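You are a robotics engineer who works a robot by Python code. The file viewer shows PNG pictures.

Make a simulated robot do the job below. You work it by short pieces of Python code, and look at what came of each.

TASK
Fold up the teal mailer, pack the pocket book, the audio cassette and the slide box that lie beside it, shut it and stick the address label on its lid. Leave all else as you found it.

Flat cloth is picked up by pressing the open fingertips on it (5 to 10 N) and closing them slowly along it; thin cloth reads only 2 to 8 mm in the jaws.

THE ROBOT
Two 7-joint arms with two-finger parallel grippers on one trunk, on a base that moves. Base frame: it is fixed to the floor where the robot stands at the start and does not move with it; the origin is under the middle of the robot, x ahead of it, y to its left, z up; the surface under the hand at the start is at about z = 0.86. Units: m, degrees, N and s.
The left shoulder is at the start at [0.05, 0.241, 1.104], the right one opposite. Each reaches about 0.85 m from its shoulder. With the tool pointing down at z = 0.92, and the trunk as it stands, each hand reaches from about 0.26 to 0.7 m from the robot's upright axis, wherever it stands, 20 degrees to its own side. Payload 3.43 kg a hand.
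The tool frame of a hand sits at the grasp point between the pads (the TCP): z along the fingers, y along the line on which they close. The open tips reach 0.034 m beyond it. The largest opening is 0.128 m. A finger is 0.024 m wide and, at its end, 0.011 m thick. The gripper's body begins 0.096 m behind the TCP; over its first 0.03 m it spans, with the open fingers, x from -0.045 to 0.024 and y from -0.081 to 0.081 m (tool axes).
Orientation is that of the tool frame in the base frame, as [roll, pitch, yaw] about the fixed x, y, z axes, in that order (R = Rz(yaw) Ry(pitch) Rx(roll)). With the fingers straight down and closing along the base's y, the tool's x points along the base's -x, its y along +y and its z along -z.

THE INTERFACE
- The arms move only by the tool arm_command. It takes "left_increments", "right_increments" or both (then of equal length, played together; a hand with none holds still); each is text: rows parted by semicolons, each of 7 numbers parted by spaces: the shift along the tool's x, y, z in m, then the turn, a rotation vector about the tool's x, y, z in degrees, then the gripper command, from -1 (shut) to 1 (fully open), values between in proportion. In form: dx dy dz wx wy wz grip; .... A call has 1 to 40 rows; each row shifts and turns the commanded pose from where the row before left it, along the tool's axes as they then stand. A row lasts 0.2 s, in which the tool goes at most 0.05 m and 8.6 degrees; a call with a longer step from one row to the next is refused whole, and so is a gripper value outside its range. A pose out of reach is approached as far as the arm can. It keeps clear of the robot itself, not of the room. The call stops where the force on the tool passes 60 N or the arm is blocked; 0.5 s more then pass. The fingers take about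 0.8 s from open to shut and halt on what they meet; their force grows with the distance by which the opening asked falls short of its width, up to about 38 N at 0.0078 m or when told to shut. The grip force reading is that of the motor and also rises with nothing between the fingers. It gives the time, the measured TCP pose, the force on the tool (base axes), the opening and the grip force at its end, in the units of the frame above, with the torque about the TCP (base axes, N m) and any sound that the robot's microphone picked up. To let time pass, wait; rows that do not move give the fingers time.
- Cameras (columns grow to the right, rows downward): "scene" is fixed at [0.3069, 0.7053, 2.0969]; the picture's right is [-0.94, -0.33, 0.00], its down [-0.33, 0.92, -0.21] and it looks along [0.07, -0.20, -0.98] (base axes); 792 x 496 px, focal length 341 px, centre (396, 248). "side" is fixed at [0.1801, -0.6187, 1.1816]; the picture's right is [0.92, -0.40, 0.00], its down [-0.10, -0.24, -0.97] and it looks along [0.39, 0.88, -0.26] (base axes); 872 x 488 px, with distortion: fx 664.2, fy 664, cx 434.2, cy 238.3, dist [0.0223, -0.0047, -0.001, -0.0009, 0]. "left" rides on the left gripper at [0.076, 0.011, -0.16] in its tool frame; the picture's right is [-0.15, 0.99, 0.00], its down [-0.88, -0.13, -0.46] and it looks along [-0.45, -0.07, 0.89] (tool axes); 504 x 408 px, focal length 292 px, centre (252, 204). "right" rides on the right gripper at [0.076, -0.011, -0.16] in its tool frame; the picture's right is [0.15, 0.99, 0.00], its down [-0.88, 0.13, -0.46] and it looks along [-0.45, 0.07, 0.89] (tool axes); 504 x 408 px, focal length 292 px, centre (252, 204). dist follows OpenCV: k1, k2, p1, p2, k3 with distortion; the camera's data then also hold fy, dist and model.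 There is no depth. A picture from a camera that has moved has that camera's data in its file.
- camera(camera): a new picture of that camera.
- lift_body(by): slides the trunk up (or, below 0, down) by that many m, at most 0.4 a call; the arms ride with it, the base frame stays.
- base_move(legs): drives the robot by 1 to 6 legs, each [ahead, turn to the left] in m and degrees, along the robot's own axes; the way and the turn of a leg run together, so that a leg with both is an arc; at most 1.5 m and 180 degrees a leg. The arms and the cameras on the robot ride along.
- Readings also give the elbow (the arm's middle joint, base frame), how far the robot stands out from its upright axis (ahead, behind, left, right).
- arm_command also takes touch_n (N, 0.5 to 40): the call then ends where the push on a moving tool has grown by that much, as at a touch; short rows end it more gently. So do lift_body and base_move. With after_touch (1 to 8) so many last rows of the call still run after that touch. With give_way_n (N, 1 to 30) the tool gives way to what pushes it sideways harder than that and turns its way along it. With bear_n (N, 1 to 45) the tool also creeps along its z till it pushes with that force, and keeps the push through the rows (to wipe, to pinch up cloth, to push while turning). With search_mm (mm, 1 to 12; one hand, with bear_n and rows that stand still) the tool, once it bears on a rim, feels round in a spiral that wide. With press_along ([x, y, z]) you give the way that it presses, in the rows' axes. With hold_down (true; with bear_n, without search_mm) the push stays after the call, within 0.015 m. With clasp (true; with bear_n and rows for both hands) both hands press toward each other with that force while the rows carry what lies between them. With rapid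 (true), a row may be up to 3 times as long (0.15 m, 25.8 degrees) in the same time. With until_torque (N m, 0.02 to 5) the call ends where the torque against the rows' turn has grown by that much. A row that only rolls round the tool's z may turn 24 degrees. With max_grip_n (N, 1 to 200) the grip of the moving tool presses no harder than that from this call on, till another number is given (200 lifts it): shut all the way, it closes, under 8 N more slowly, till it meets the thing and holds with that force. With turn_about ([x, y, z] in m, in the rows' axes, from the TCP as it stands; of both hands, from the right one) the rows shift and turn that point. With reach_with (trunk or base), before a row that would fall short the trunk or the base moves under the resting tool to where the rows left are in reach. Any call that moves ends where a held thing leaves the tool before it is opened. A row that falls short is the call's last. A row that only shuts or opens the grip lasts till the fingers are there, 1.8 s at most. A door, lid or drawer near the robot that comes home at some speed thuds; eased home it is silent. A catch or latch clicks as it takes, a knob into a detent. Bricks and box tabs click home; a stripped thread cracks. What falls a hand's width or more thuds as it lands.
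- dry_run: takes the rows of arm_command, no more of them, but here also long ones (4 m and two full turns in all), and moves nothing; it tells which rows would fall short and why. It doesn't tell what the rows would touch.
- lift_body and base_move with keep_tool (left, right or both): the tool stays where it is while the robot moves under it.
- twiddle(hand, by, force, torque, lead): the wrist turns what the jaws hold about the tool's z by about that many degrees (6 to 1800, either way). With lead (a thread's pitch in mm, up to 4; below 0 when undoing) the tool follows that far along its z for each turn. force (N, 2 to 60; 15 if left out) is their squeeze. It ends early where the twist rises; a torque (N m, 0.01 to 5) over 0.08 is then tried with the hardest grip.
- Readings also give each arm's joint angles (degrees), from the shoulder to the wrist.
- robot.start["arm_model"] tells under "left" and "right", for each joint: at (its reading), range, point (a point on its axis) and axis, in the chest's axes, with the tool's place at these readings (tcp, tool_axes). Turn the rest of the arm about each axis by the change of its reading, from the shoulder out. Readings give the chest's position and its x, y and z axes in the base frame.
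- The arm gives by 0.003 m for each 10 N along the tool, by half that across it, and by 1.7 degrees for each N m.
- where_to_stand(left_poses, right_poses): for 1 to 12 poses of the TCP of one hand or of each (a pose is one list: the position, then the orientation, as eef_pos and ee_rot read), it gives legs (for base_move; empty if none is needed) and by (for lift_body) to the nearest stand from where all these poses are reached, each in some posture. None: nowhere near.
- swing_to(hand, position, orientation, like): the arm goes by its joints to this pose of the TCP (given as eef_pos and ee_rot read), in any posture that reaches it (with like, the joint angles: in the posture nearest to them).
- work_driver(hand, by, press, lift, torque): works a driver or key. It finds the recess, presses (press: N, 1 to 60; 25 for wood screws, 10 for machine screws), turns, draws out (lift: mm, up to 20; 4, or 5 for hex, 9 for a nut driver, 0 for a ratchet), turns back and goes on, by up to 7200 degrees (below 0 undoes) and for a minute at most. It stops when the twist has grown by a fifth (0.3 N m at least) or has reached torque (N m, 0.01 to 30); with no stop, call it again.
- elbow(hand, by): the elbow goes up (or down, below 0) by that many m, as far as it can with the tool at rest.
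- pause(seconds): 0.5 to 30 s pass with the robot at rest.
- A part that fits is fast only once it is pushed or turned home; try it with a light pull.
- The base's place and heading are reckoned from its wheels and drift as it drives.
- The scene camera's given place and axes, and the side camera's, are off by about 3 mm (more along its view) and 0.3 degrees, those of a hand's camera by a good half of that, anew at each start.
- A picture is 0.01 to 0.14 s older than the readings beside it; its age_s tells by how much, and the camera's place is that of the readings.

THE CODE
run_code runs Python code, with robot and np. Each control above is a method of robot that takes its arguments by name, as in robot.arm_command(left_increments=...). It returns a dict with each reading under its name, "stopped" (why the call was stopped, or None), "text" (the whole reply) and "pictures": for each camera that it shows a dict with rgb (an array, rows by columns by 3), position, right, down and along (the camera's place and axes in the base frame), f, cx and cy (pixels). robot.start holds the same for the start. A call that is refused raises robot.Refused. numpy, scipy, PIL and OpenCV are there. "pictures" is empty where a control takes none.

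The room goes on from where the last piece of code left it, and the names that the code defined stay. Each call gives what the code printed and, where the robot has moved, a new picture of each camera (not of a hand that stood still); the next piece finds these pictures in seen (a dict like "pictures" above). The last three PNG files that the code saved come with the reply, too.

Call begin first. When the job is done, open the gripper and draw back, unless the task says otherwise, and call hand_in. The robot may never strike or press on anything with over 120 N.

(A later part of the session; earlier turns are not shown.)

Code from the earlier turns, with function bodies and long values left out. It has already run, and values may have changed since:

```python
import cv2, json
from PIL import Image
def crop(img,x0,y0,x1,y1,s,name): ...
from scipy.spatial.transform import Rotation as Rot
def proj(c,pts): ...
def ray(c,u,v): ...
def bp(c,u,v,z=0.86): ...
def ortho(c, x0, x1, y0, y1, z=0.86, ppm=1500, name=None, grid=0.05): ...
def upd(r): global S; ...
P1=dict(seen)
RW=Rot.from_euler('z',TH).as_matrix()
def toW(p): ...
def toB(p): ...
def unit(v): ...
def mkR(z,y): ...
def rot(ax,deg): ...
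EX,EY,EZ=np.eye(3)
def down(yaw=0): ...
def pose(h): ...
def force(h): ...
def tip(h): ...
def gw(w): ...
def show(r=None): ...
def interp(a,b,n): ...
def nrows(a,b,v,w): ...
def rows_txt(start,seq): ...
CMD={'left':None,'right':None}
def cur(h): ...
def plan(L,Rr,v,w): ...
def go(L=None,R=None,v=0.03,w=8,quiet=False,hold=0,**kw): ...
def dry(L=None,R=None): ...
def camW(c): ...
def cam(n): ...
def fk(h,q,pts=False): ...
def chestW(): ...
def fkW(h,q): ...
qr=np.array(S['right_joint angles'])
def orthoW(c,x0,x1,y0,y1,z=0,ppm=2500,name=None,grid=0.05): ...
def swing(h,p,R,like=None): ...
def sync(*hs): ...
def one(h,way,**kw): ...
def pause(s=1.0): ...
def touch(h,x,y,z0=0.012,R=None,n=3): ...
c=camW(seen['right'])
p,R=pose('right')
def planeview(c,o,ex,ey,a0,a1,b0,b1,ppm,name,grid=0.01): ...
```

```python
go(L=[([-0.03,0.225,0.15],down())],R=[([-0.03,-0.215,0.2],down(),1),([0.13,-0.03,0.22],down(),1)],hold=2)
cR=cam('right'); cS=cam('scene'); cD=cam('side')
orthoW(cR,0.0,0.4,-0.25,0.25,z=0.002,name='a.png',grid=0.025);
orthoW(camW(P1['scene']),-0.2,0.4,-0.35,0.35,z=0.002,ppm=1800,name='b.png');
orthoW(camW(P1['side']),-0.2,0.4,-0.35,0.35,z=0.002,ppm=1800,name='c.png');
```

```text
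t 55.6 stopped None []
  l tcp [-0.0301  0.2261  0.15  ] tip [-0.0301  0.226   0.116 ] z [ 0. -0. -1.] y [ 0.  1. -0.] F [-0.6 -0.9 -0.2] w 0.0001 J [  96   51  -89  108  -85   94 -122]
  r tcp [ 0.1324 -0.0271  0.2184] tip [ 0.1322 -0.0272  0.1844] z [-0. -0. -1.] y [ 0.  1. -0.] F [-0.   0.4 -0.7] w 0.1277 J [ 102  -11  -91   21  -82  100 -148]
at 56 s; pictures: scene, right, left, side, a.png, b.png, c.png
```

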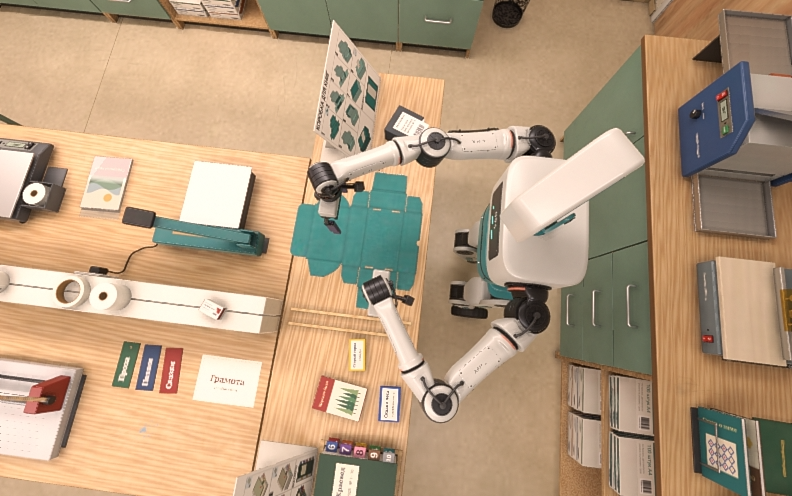

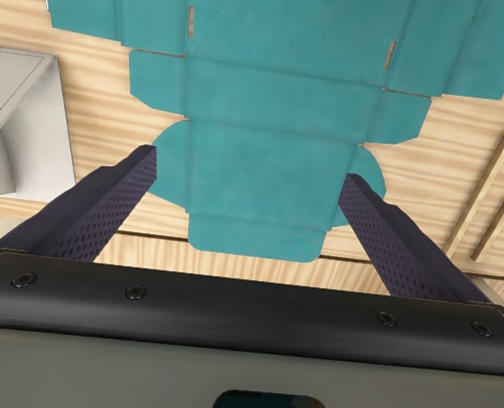

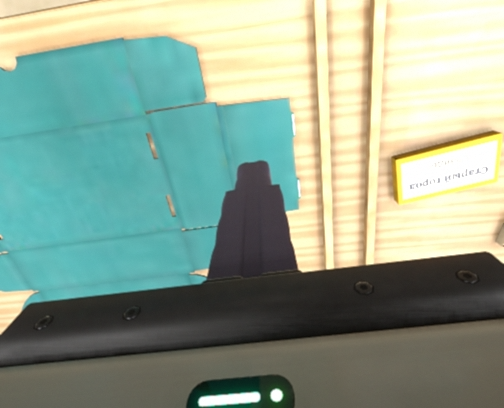

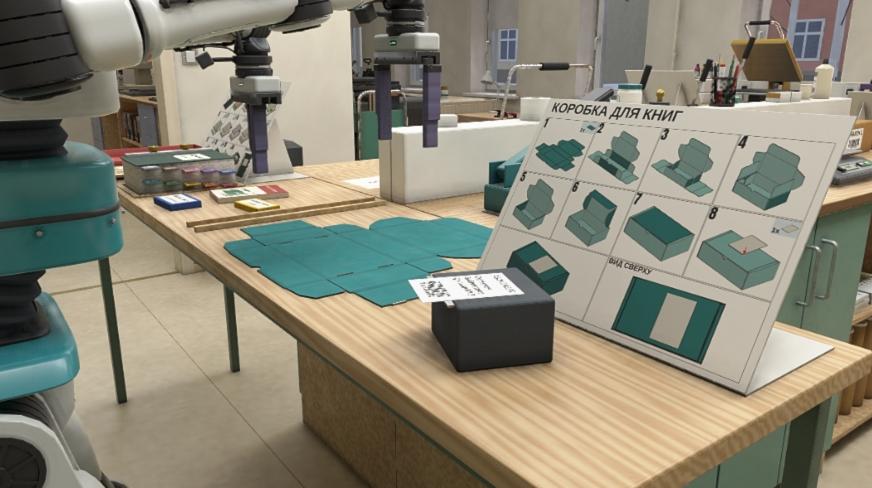

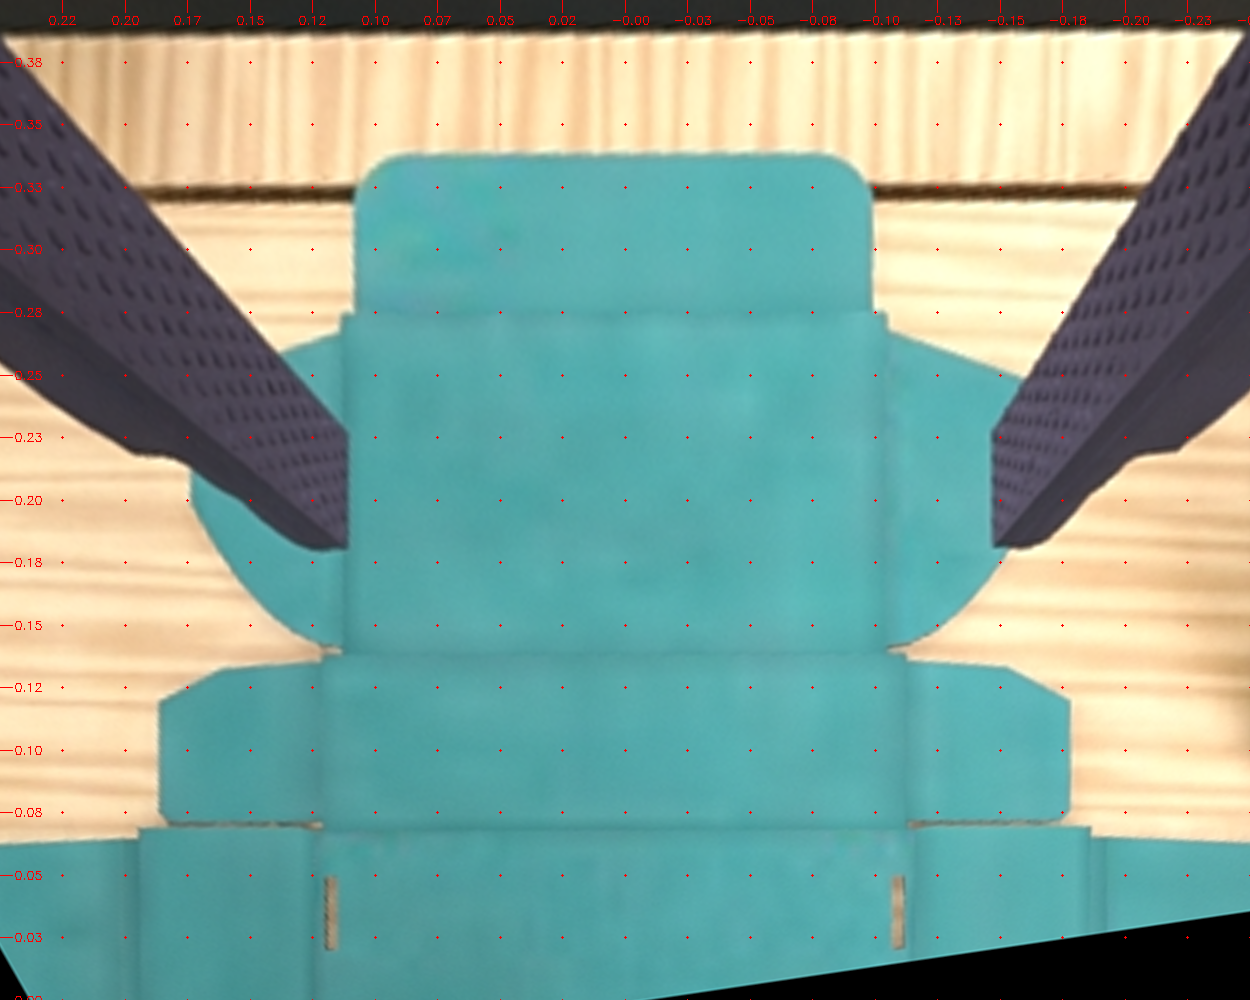

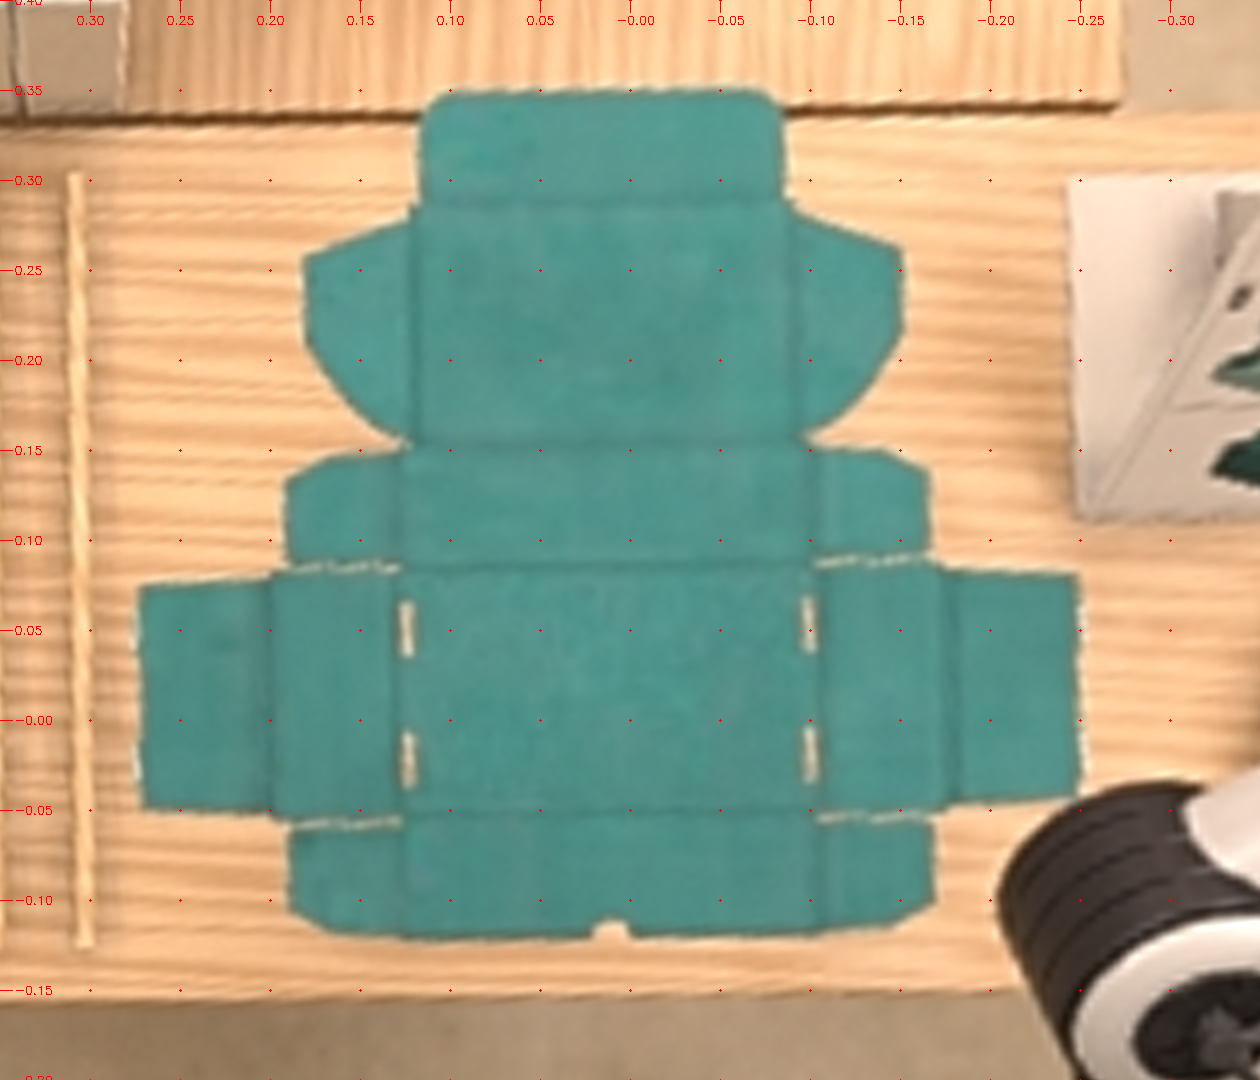

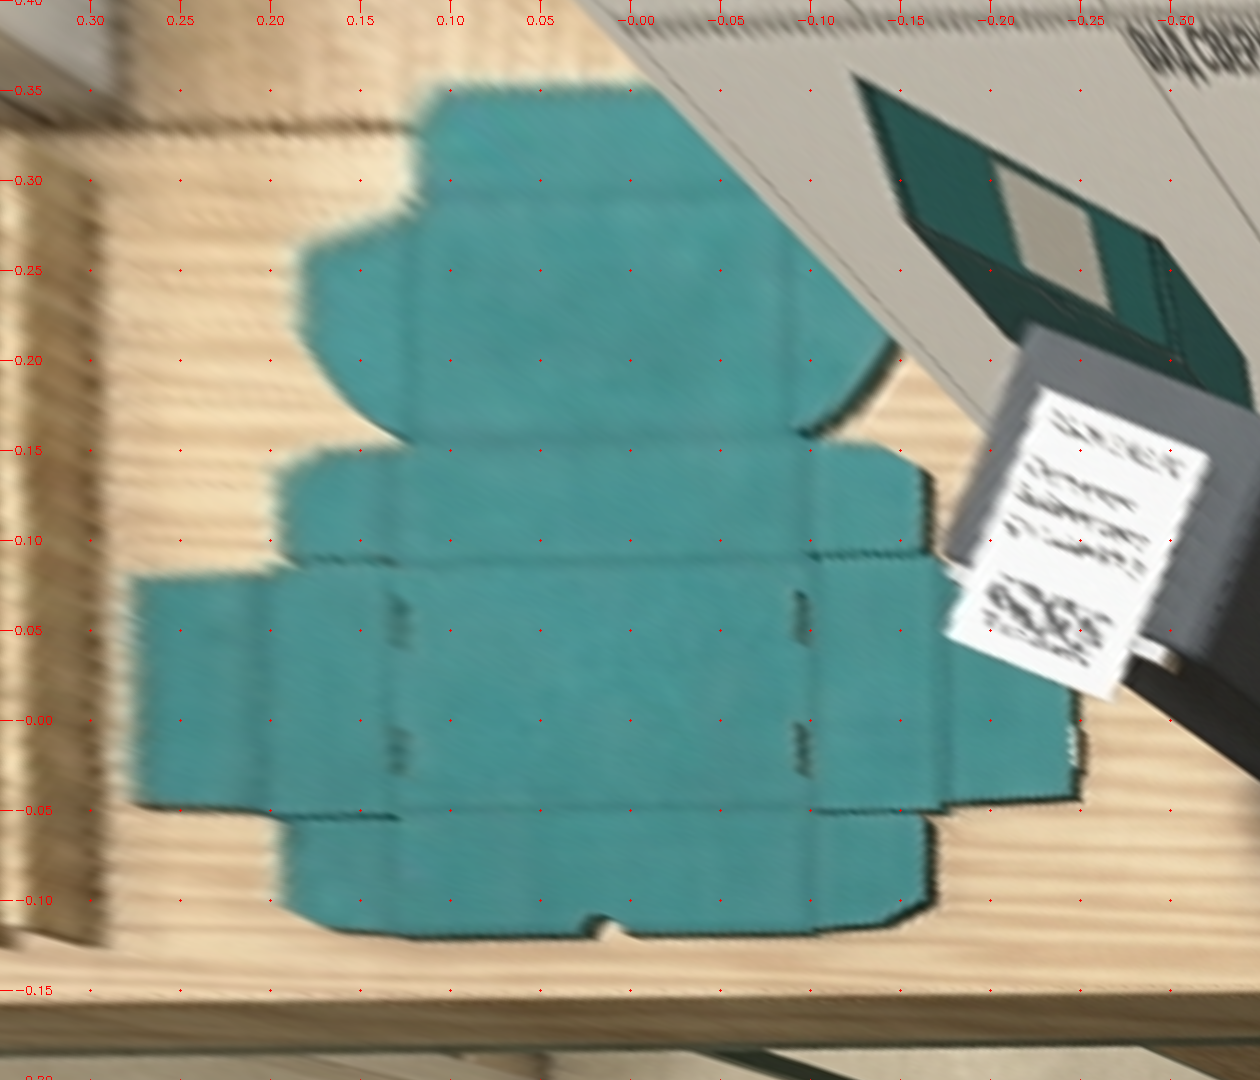

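```python
from scipy.optimize import least_squares
BX=dict(x=0.0,y=0.0045,yaw=0.0,F=0,B=0,LID=0,T=0,eFL=0,eFR=0,eBL=0,eBR=0,dL=0,dR=0,oL=0,oR=0,sL=0,sR=0,iL=0,iR=0)
a_,b_,H_=0.0692,0.1185,0.0688
def hinge(p,ax,deg):
    M=np.eye(4); M[:3,:3]=rot(ax,deg); M[:3,3]=np.array(p)-M[:3,:3]@np.array(p); return M
def model(b=None):
    b=b or BX; z=0.001
    M0=np.eye(4); M0[:3,:3]=rot(EZ,b['yaw']); M0[:3,3]=[b['x'],b['y'],0]
    out={}; Ms={}
    def add(n,M,pts): Ms[n]=M; out[n]=(M@np.array([[x,y,z,1] for x,y in pts]).T).T[:,:3]
    add('base',M0,[(a_,b_),(a_,-b_),(-a_,-b_),(-a_,b_)])
    w=0.116; xl=a_+H_; xt=0.2742; wl=0.1085
    MF=M0@hinge([-a_,0,z],EY,b['F']); add('F',MF,[(-a_,w),(-a_,-w),(-xl,-w),(-xl,w)])
    MB=M0@hinge([a_,0,z],-EY,b['B']); add('B',MB,[(a_,w),(a_,-w),(xl,-w),(xl,w)])
    ML=MB@hinge([xl,0,z],-EY,b['LID']); add('LID',ML,[(xl,wl),(xl,-wl),(xt,-wl),(xt,wl)])
    MT=ML@hinge([xt,0,z],-EY,b['T']); add('T',MT,[(xt,.103),(xt,-.103),(.317,-.103),(.331,-.097),(.337,-.082),(.337,.082),(.331,.097),(.317,.103)])
    for s,n in((1,'L'),(-1,'R')):
        ear=[(.072,w),(.072,.178),(.076,.181),(.1195,.181),(.1325,.156),(.1355,w)]
        add('eF'+n,MF@hinge([0,s*w,z],s*EX,b['eF'+n]),[(-x,s*y) for x,y in ear])
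        add('eB'+n,MB@hinge([0,s*w,z],s*EX,b['eB'+n]),[(x,s*y) for x,y in ear])
        add('d'+n,ML@hinge([0,s*wl,z],s*EX,b['d'+n]),[(x,s*y) for x,y in[(.141,wl),(.143,.12),(.155,.137),(.178,.156),(.205,.169),(.246,.169),(.267,wl)]])
        Mo=M0@hinge([0,s*b_,z],s*EX,b['o'+n]); add('o'+n,Mo,[(.07,s*b_),(.07,s*.189),(-.07,s*.189),(-.07,s*b_)])
        Msp=Mo@hinge([0,s*.189,z],s*EX,b['s'+n]); add('s'+n,Msp,[(.066,s*.189),(.066,s*.195),(-.066,s*.195),(-.066,s*.189)])
        Mi=Msp@hinge([0,s*.195,z],s*EX,b['i'+n]); add('i'+n,Mi,[(.066,s*.195),(.0638,s*.2635),(-.0638,s*.2635),(-.066,s*.195)])
    model.M=Ms
    return out
def fitcam(c,pairs):
    uv=proj(c,np.array([[0.4-r_/1800,0.35-q/1800,0.002] for (q,r_),m in pairs])); X=np.array([[*m,0.002] for _,m in pairs])
    def mk(v):
        d=dict(c); Q=Rot.from_rotvec(v[3:]).as_matrix(); d['position']=c['position']+v[:3]
        for k in('right','down','along'): d[k]=Q@c[k]
        return d
    f=lambda v:np.r_[(proj(mk(v),X)-uv).ravel()/0.5,(v[:3]-[-.016,-.008,0])/[.006,.006,.008],v[3:]/0.008]
    s=least_squares(f,np.zeros(6)); print(s.x.round(4),s.fun.round(1)); d=mk(s.x)
    return {k:d[k] for k in('position','right','down','along')}
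y0=.0045
FIX={'scene':fitcam(camW(P1['scene']),[((407,628),(.0363,y0+.1128)),((409,760),(-.0363,y0+.1128)),((809,624),(.0363,y0-.1128)),((811,755),(-.0363,y0-.1128)),((143,807),(-.0638,y0+.2635)),((1081,796),(-.0638,y0-.2635)),((139,587),(.0638,y0+.2635)),((1078,574),(.0638,y0-.2635)),((603,89),(.337,y0))]),
 'side':fitcam(camW(P1['side']),[((398,620),(.0363,y0+.1128)),((398,751),(-.0363,y0+.1128)),((801,617),(.0363,y0-.1128)),((802,749),(-.0363,y0-.1128)),((135,803),(-.0638,y0+.2635)),((1075,794),(-.0638,y0-.2635)),((133,577),(.0638,y0+.2635)),((600,85),(.337,y0))])}
def cam(n):
    c=camW(robot.camera(camera=n)['pictures'][n]); c.update(FIX.get(n,{})); return c
def view(c,roi=None,s=3,b=None,ov=True,pts=None):
    x0,y0,x1,y1=roi or (0,0,c['rgb'].shape[1],c['rgb'].shape[0])
    im=cv2.resize(c['rgb'][y0:y1,x0:x1],None,fx=s,fy=s,interpolation=cv2.INTER_CUBIC)
    if ov:
        for n,P_ in model(b).items():
            if ((P_-c['position'])@c['along']).min()<0.02: continue
            uv=(proj(c,P_)-[x0,y0])*s
            cv2.polylines(im,[np.round(uv*16).astype(np.int32)],True,(255,40,40),1,cv2.LINE_AA,4)
    for p in (pts if pts is not None else []):
        uv=(proj(c,p)-[x0,y0])*s; cv2.circle(im,tuple(int(v) for v in uv),3,(255,255,0),-1)
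    return im
ROI={'scene':(280,150,460,330),'side':(170,90,530,340)}; SC={'scene':5,'side':3.5,'left':2.4,'right':2.4}
C={}
def look(*ns,ov=True):
    for i,n in enumerate(ns):
        C[n]=cam(n); Image.fromarray(view(C[n],ROI.get(n),SC[n],ov=ov,pts=[tip('left'),tip('right')] if ov else None)).save('abc'[i]+'.png')
look('scene','side','left')
```

```text
[-0.0154 -0.0054  0.0114  0.0017 -0.0015 -0.0108] [ 0.2 -0.1 -0.6 -0.1  0.1 -0.3 -0.3 -0.2  0.9  0.8  1.1  0.1 -1.4  0.  -0.5 -0.3  0.4  0.1  0.1  0.4  1.4  0.2 -0.2 -1.3]
[-0.0285 -0.0115 -0.0006  0.0014 -0.0006 -0.0072] [-0.5  0.4  0.2  0.4  0.1  0.4  1.1  0.1 -0.9 -0.3 -1.4 -0.2  0.5 -0.3  1.  -0.5 -2.1 -0.6 -0.1  0.2 -0.1 -0.9]
at 56 s; pictures: a.png, b.png, c.png
```

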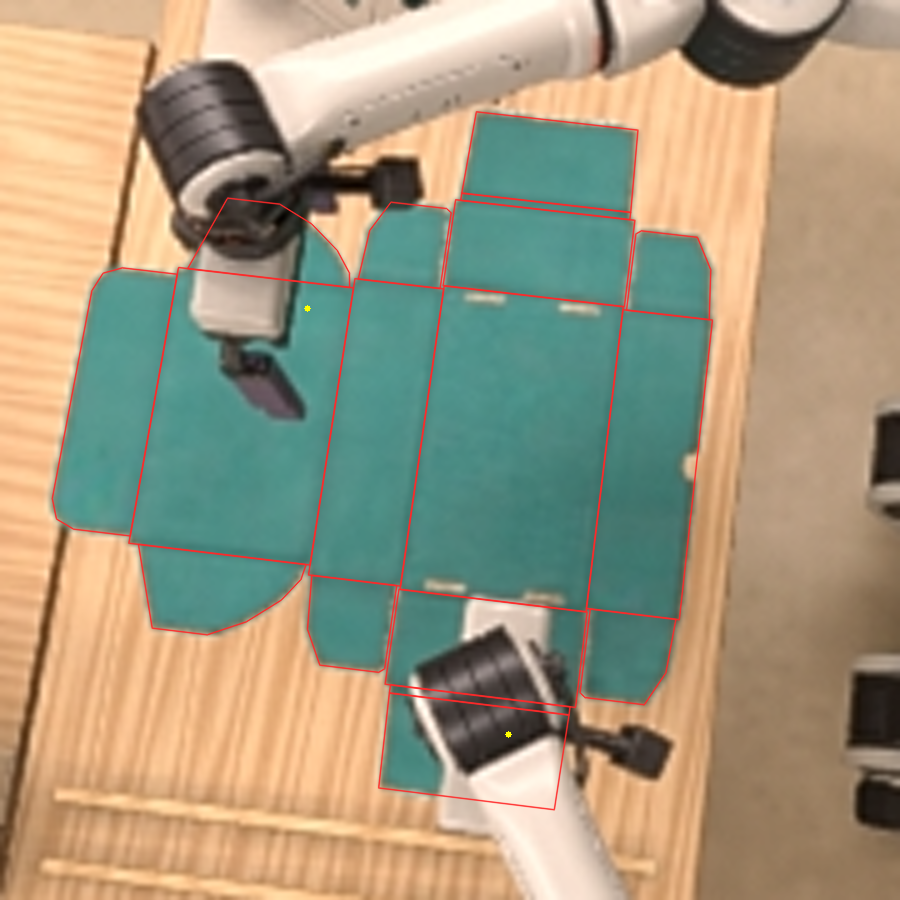

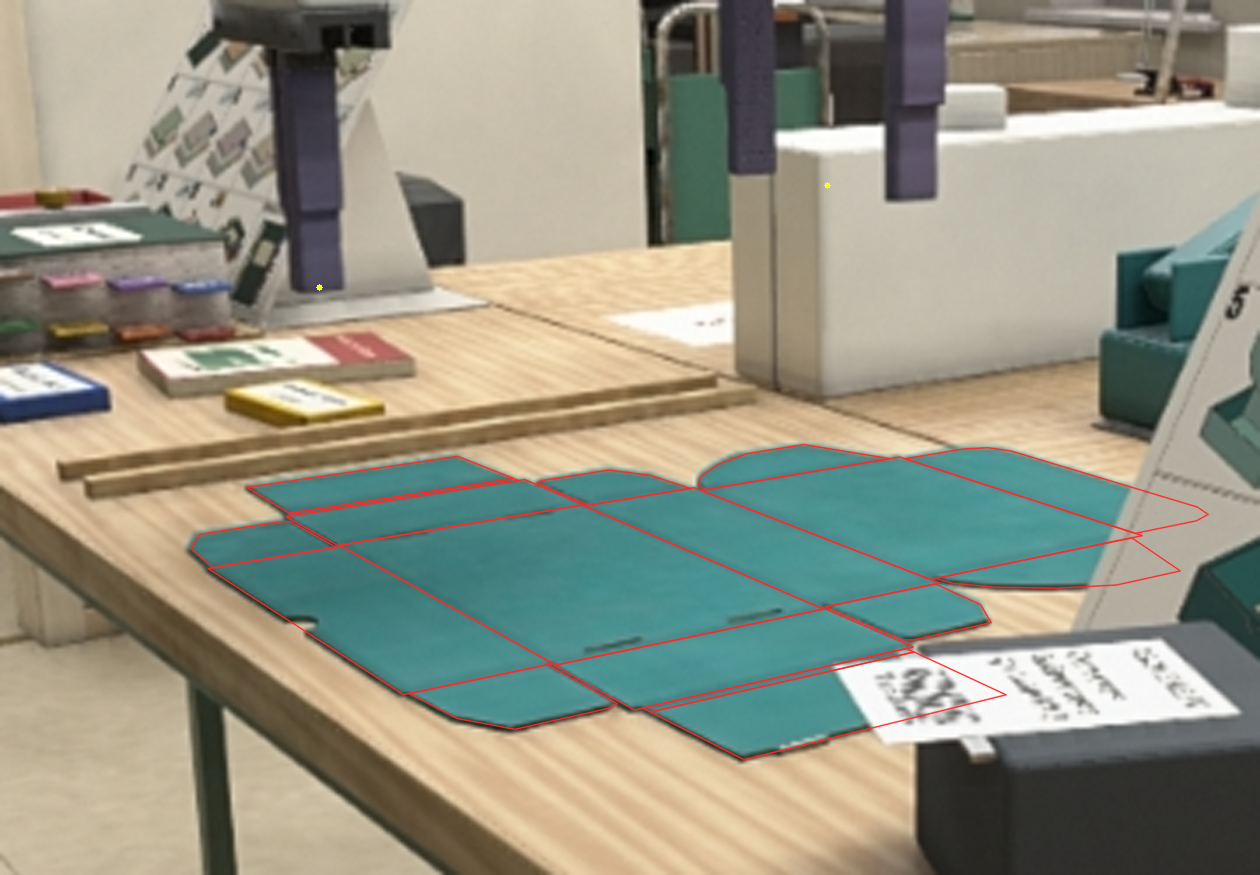

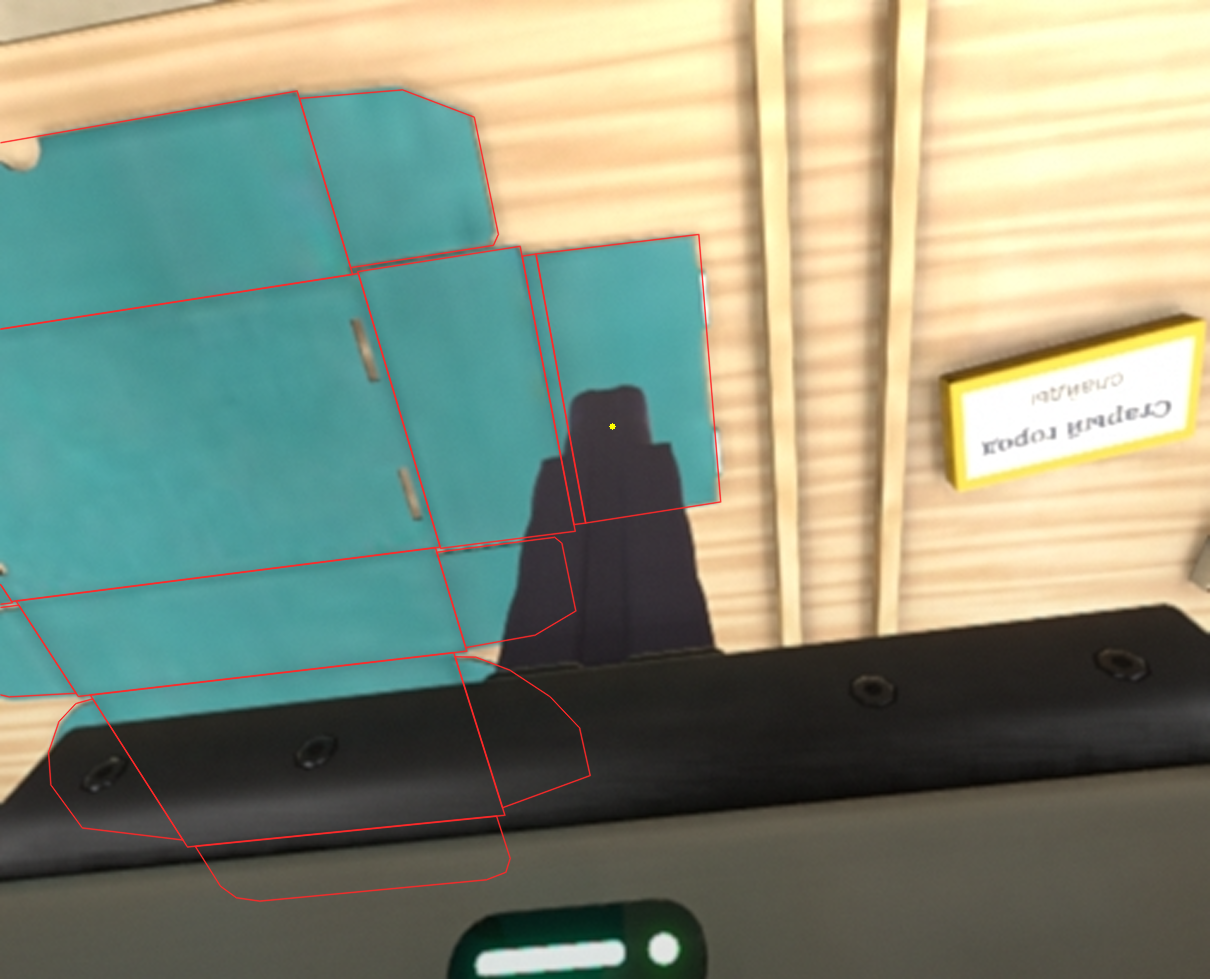

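```python
def boxpts(lo,hi,d=0.008):
    ax=[np.linspace(l,h,max(2,int(np.ceil((h-l)/d))+1)) for l,h in zip(lo,hi)]
    G=np.stack(np.meshgrid(*ax,indexing='ij'),-1).reshape(-1,3)
    m=np.any(np.isclose(G,lo)|np.isclose(G,hi),1); return G[m]
def handparts(w):
    f=[]
    for s in(1,-1):
        y=sorted([s*w/2,s*(w/2+.011)]); f.append(boxpts([-.012,y[0],-.011],[.012,y[1],.034],.004))
        y=sorted([s*w/2,s*(w/2+.016)]); f.append(boxpts([-.013,y[0],-.096],[.013,y[1],-.011],.006))
    return np.vstack(f),np.vstack([boxpts([-.045,-.081,-.13],[.024,.081,-.096]),boxpts([-.03,-.07,-.15],[.024,.07,-.13]),boxpts([-.04,-.04,-.2],[.04,.04,-.15]),boxpts([-.052,-.052,-.285],[.052,.052,-.2]),boxpts([.04,-.03,-.2],[.11,.03,-.15])])
from scipy.spatial import cKDTree
def handpts(p,R,g):
    f,b=handparts((g+1)*0.064); return f@R.T+p,b@R.T+p
def clear(Lp,Rp):
    a=np.vstack(handpts(*Lp)); b=np.vstack(handpts(*Rp)); return round(float(cKDTree(a).query(b)[0].min()),3)
def chk(L=None,R=None):
    seq=plan(L,R,0.02,6); N=len(next(iter(seq.values())))
    d=[clear(seq['left'][i] if 'left' in seq else cur('left'),seq['right'][i] if 'right' in seq else cur('right')) for i in range(N)]
    zs={h:round(min(handpts(*e)[1][:,2].min() for e in seq[h]),3) for h in seq}
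    print('min clearance',min(d),'at',int(np.argmin(d)),'of',N,'body zmin',zs); return min(d)
def T(t,R,g=None): return (np.asarray(t,float)-0.034*R[:,2],R,g)
def tiltL(d,yaw=0): return rot(EX,-d)@down(yaw)   # body leans to +Y
def tiltR(d,yaw=0): return rot(EX,d)@down(yaw)    # body leans to -Y
print(tiltL(30)[:,2],tiltR(30)[:,2])
Rw=[T([-0.05,-0.15,0.16],down(),-1),T([-0.158,-0.025,0.04],down(),-1)]
Lw=[T([0.0,0.15,0.1],tiltL(15),-1),T([0.03,-0.01,0.03],tiltL(32),-1)]
chk(Lw,Rw); dry(Lw,Rw)
```

```text
[ 0.        -0.5       -0.8660254] [ 0.         0.5       -0.8660254]
min clearance 0.034 at 20 of 22 body zmin {'left': np.float64(0.097), 'right': np.float64(0.17)}
every row is in reach
at 56 s; pictures: scene, side
```

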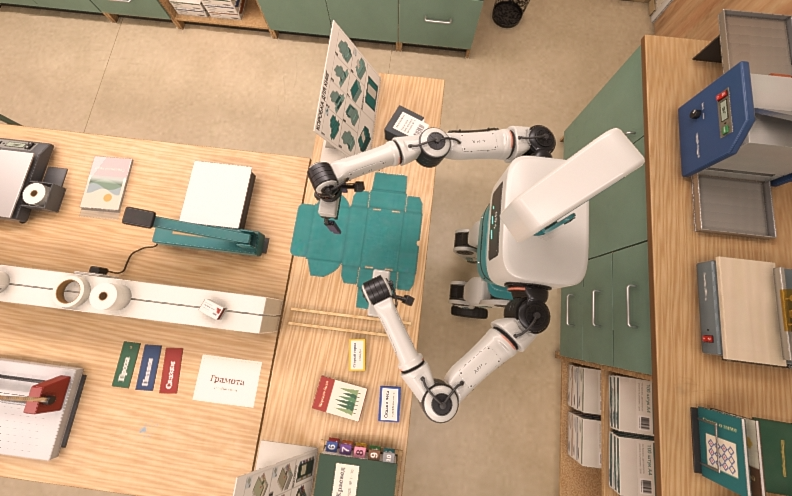

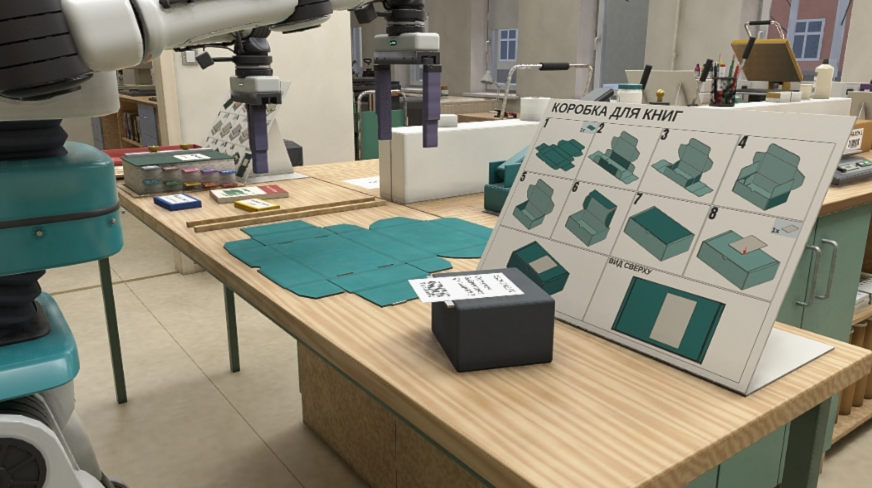

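```python
go(Lw,Rw); sync()
def press(h,n=10,hold=True,rows=4):
    p,R,g=cur(h)
    d=R.T@np.array([0,0,-1.0])
    kw=dict(hold_down=True) if hold else {}
    r=upd(robot.arm_command(**{h+'_increments':'; '.join(['0 0 0 0 0 0 %.4f'%g]*rows)},bear_n=n,press_along=[float(x) for x in d],**kw)); CMD[h]=None
    show(r); return r
go(L=[T([0.03,-0.014,0.012],tiltL(32))],R=[T([-0.158,-0.025,0.008],down())]); sync()
go(L=[T([0.03,-0.014,0.0],tiltL(32))],v=0.002,touch_n=3)
r=press('left',12); print(r['text'][:600])
go(R=[T([-0.158,-0.025,-0.004],down())],v=0.001,touch_n=3)
look('side','right')
```

```text
t 59.3 stopped None []
  l tcp [0.0274 0.0073 0.0581] tip [ 0.0274 -0.0108  0.0293] z [ 0.   -0.53 -0.85] y [ 0.    0.85 -0.53] F [ 0.3  0.1 -1.3] w 0.0001 J [  76   30  -85   88  -83   61 -128]
  r tcp [-0.1564 -0.0229  0.0744] tip [-0.1564 -0.0231  0.0404] z [-0.   -0.01 -1.  ] y [ 0.    1.   -0.01] F [ 0.1 -0.2 -0.5] w 0.0003 J [ 93  18 -98 118 -91  83 -79]
t 60.1 stopped None []
  l tcp [0.0307 0.0043 0.0393] tip [ 0.0307 -0.0137  0.0105] z [-0.   -0.53 -0.85] y [ 0.    0.85 -0.53] F [-0.4 -0.7  0.5] w 0.0001 J [  75   29  -86   85  -84   60 -129]
  r tcp [-0.1568 -0.0257  0.0415] tip [-0.1568 -0.0255  0.0075] z [-0.  0. -1.] y [0. 1. 0.] F [-1.2 -0.4 -0.7] w 0.0003 J [  89   18 -101  118  -96   80  -79]
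t 61.6 stopped stopped in row 5 (left hand): the force on the tool changed by as much as was asked; the commanded pose now lies on the row's line, as far along as the tool got []
  l tcp [0.032  0.0047 0.0376] tip [ 0.0319 -0.0133  0.0087] z [-0.   -0.53 -0.85] y [-0.    0.85 -0.53] F [0.3 0.8 0.7] w 0.0001 J [  75   28  -86   85  -84   60 -129]
  r tcp [-0.1568 -0.0255  0.0419] tip [-0.1569 -0.0253  0.0079] z [-0.  0. -1.] y [0. 1. 0.] F [ 0.4 -1.1 -1. ] w 0.0003 J [  89   18 -101  118  -96   80  -79]
t 62.5 stopped None []
  l tcp [0.0321 0.0031 0.0355] tip [ 0.0321 -0.0149  0.0067] z [-0.   -0.53 -0.85] y [-0.    0.85 -0.53] F [-2.6  3.1 10.8] w 0.0001 J [  74   28  -86   85  -84   60 -129]
  r tcp [-0.1583 -0.027   0.0415] tip [-0.1583 -0.0269  0.0075] z [ 0.  0. -1.] y [0. 1. 0.] F [-0.  -0.1  1. ] w 0.0003 J [  89   18 -101  118  -96   80  -79]
time: 62.5
left_eef_pos: [0.4718, 0.4347, 0.8955]
left_ee_rot: [-148.0, -0.2, -167.9]
left_force: [-3.2, 2.5, 10.8]
left_mean force: [-1.91, 1.55, 7.81]
left_still pressing with: 12
left_torque: [-0.02, 0.09, 0.03]
left_gripper_width: 0.0001
left_finger_force: 29.2
left_joint angles: [74.3, 28.3, -85.6, 84.9, -83.7, 59.6, -129.2]
left_elbow: [0.2215, 0.7537, 1.1239]
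right_eef_pos: [0.2918, 0.3657, 0.9015]
right_ee_rot: [179.8, 0.0, -168.1]
right_force: [0.0, -0.1, 1.0]
right_mean force: [0.47, 0.06, -0.07]
right_torque: [0.0, -0.03, -0.01]
right_gripper_width: 0.0003
right_finger_force: 28.9
r
t 65.1 stopped stopped in row 10 (right hand): the force on the tool changed by as much as was asked; the commanded pose now lies on the row's line, as far along as the tool got []
  l tcp [0.0322 0.0031 0.0355] tip [ 0.0322 -0.015   0.0067] z [-0.   -0.53 -0.85] y [-0.    0.85 -0.53] F [-1.5  2.7 11.7] w 0.0001 J [  74   28  -86   85  -84   60 -129]
  r tcp [-0.1572 -0.0249  0.0364] tip [-0.1572 -0.0247  0.0024] z [ 0.  0. -1.] y [0. 1. 0.] F [0.  0.1 0.8] w 0.0003 J [  89   18 -102  118  -97   80  -79]
at 65 s; pictures: scene, right, left, side, a.png, b.png
```

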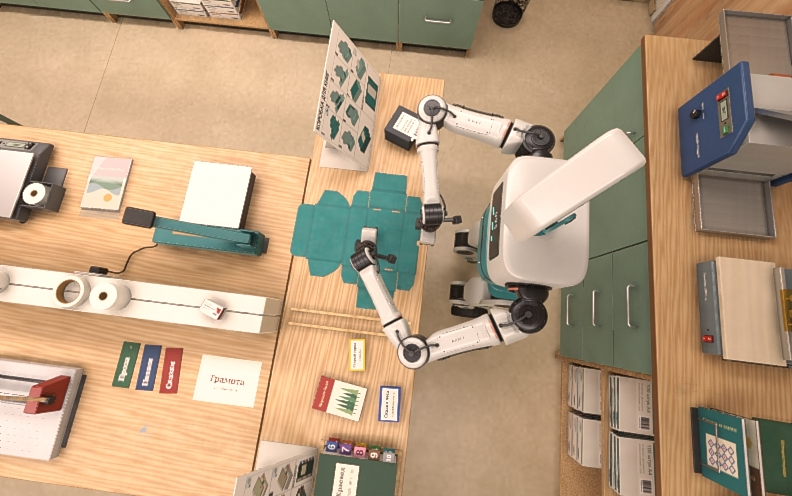

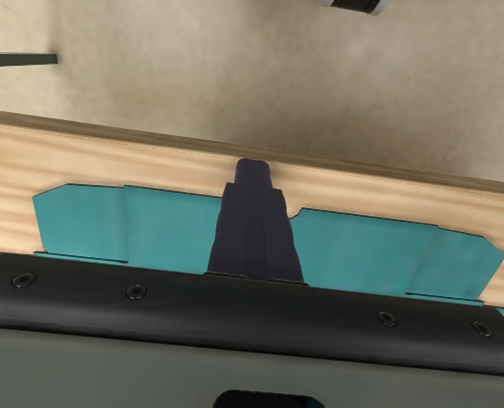

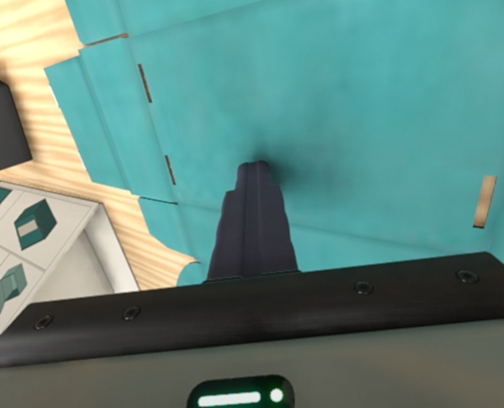

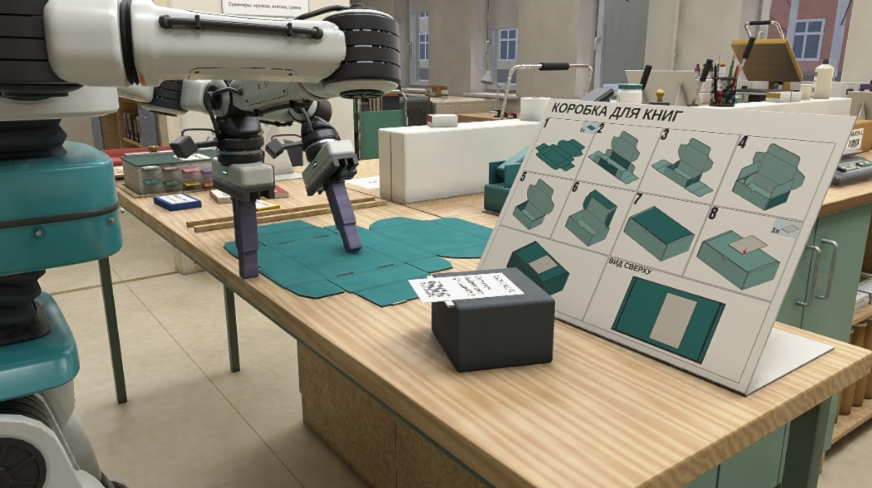

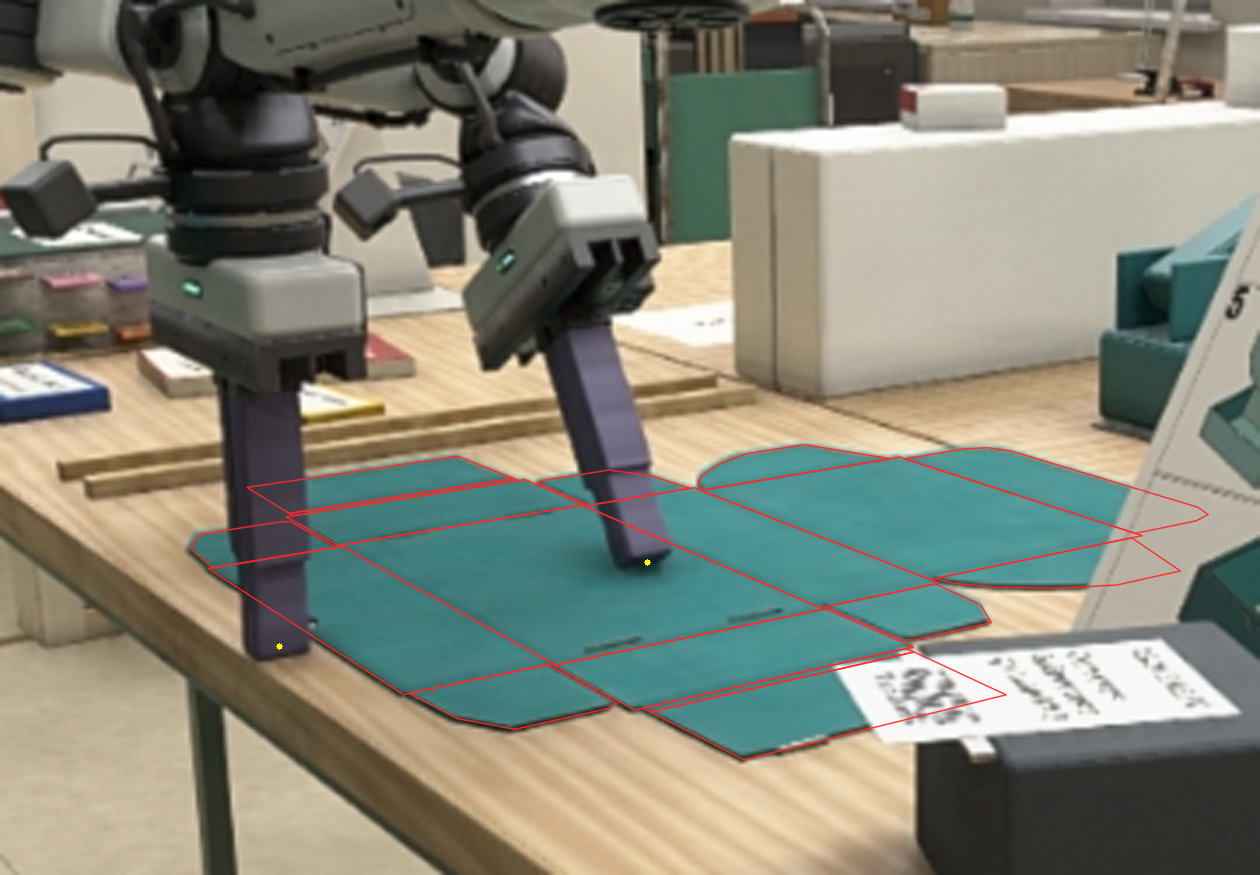

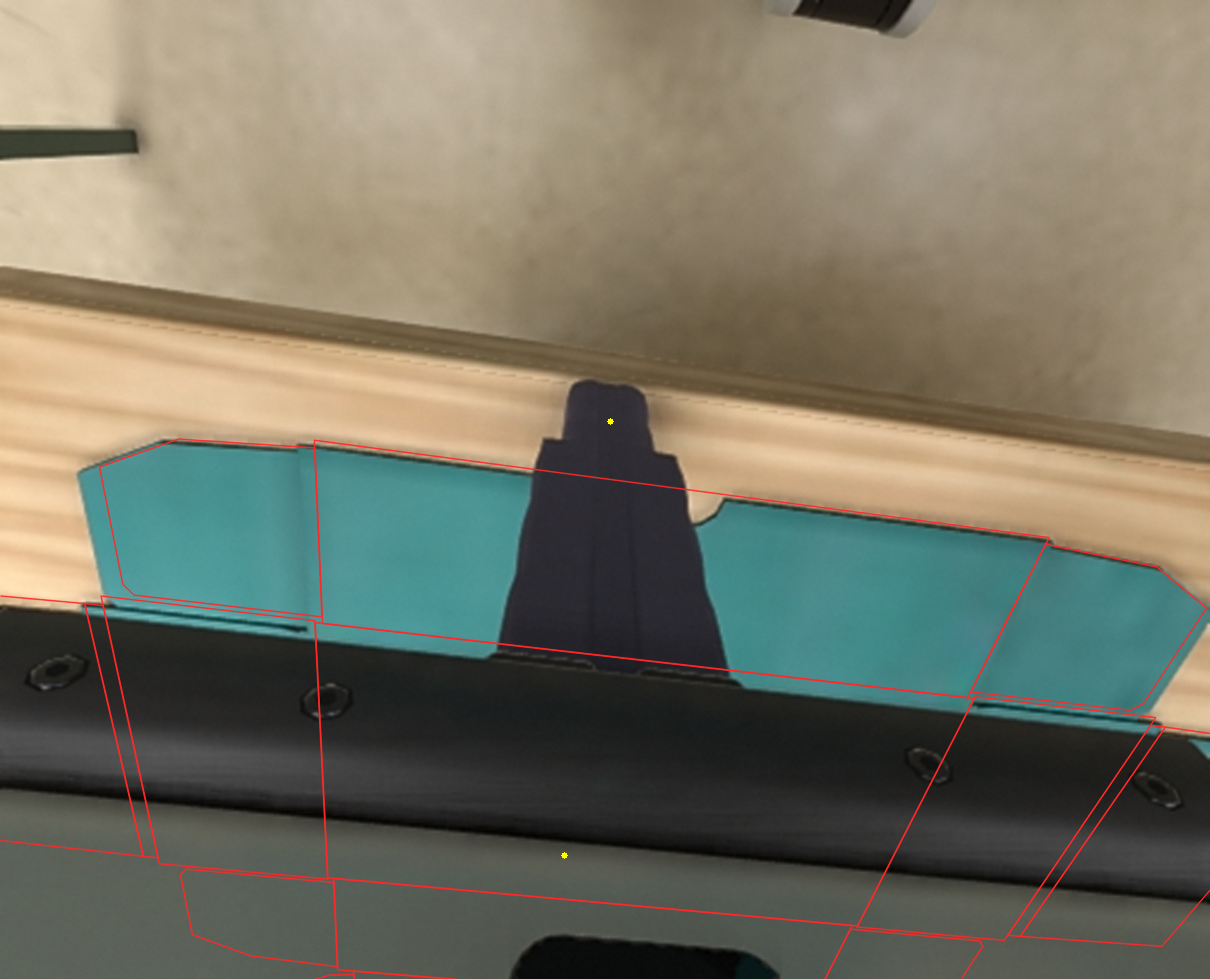

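```python
def step(h,d,R=None,hold=3,g=None,v=0.003,**kw):
    p,Q,_=cur(h)
    r=one(h,[(p+np.asarray(d,float),Q if R is None else R,g)],v=v,hold=hold,quiet=True,**kw)
    f=lambda k:(RW.T@np.array(r.get(k+'_mean force',r[k+'_force']))).round(1)
    o='left' if h=='right' else 'right'
    print(h[0],tip(h).round(4),'F',f(h),'| other',tip(o).round(4),f(o),r['stopped'] or '',sound(r))
    return r
def sound(r): return [l for l in r.get('text','').split('\n') if any(k in l.lower() for k in('sound','click','thud','heard','crack'))] or ''
step('right',[0,0,-0.0007])
for i in range(9):
    r=step('right',[0.001,0,0])
    if (RW.T@np.array(r['right_mean force']))[0]<-5: break
look('side')
```

```text
r [-0.157  -0.0247  0.0021] F [-0.3 -0.7  0.9] | other [ 0.0322 -0.015   0.0067] [-2.1  2.8 11.3]  
r [-0.157  -0.0247  0.0021] F [-1.  -1.3  4.4] | other [ 0.0322 -0.015   0.0067] [-2.   2.6 11.2]  
r [-0.1569 -0.0248  0.0021] F [-2.7 -1.8  4.8] | other [ 0.0322 -0.015   0.0067] [-1.9  2.6 10.8]  
r [-0.1549 -0.0234  0.0009] F [-1.3 -0.5  2. ] | other [ 0.0322 -0.0151  0.0067] [-2.1  2.7 11.4]  
r [-0.155  -0.0229  0.0004] F [-1.7 -0.5  2.2] | other [ 0.0322 -0.0151  0.0067] [-1.9  2.5 11.4]  
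r [-0.1529 -0.0246 -0.0006] F [-1.8  0.1  1.9] | other [ 0.0322 -0.0152  0.0067] [-1.9  2.7 11.1]  
r [-0.1529 -0.0246 -0.0006] F [-3.1 -1.4  4.9] | other [ 0.0323 -0.0152  0.0066] [-2.   2.5 11.5]  
r [-0.1527 -0.0246 -0.0005] F [-4.  -1.3  4.2] | other [ 0.0323 -0.0152  0.0066] [-2.   2.8 12.1]  
r [-0.1508 -0.0243  0.0007] F [-3.9 -0.2  4.3] | other [ 0.0324 -0.0152  0.0066] [-1.8  2.6 12.5]  
r [-0.1506 -0.0243  0.0007] F [-4.  -0.8  2.3] | other [ 0.0326 -0.0152  0.0066] [-1.8  2.4 12.1]
at 75 s; pictures: scene, right, side, a.png
```

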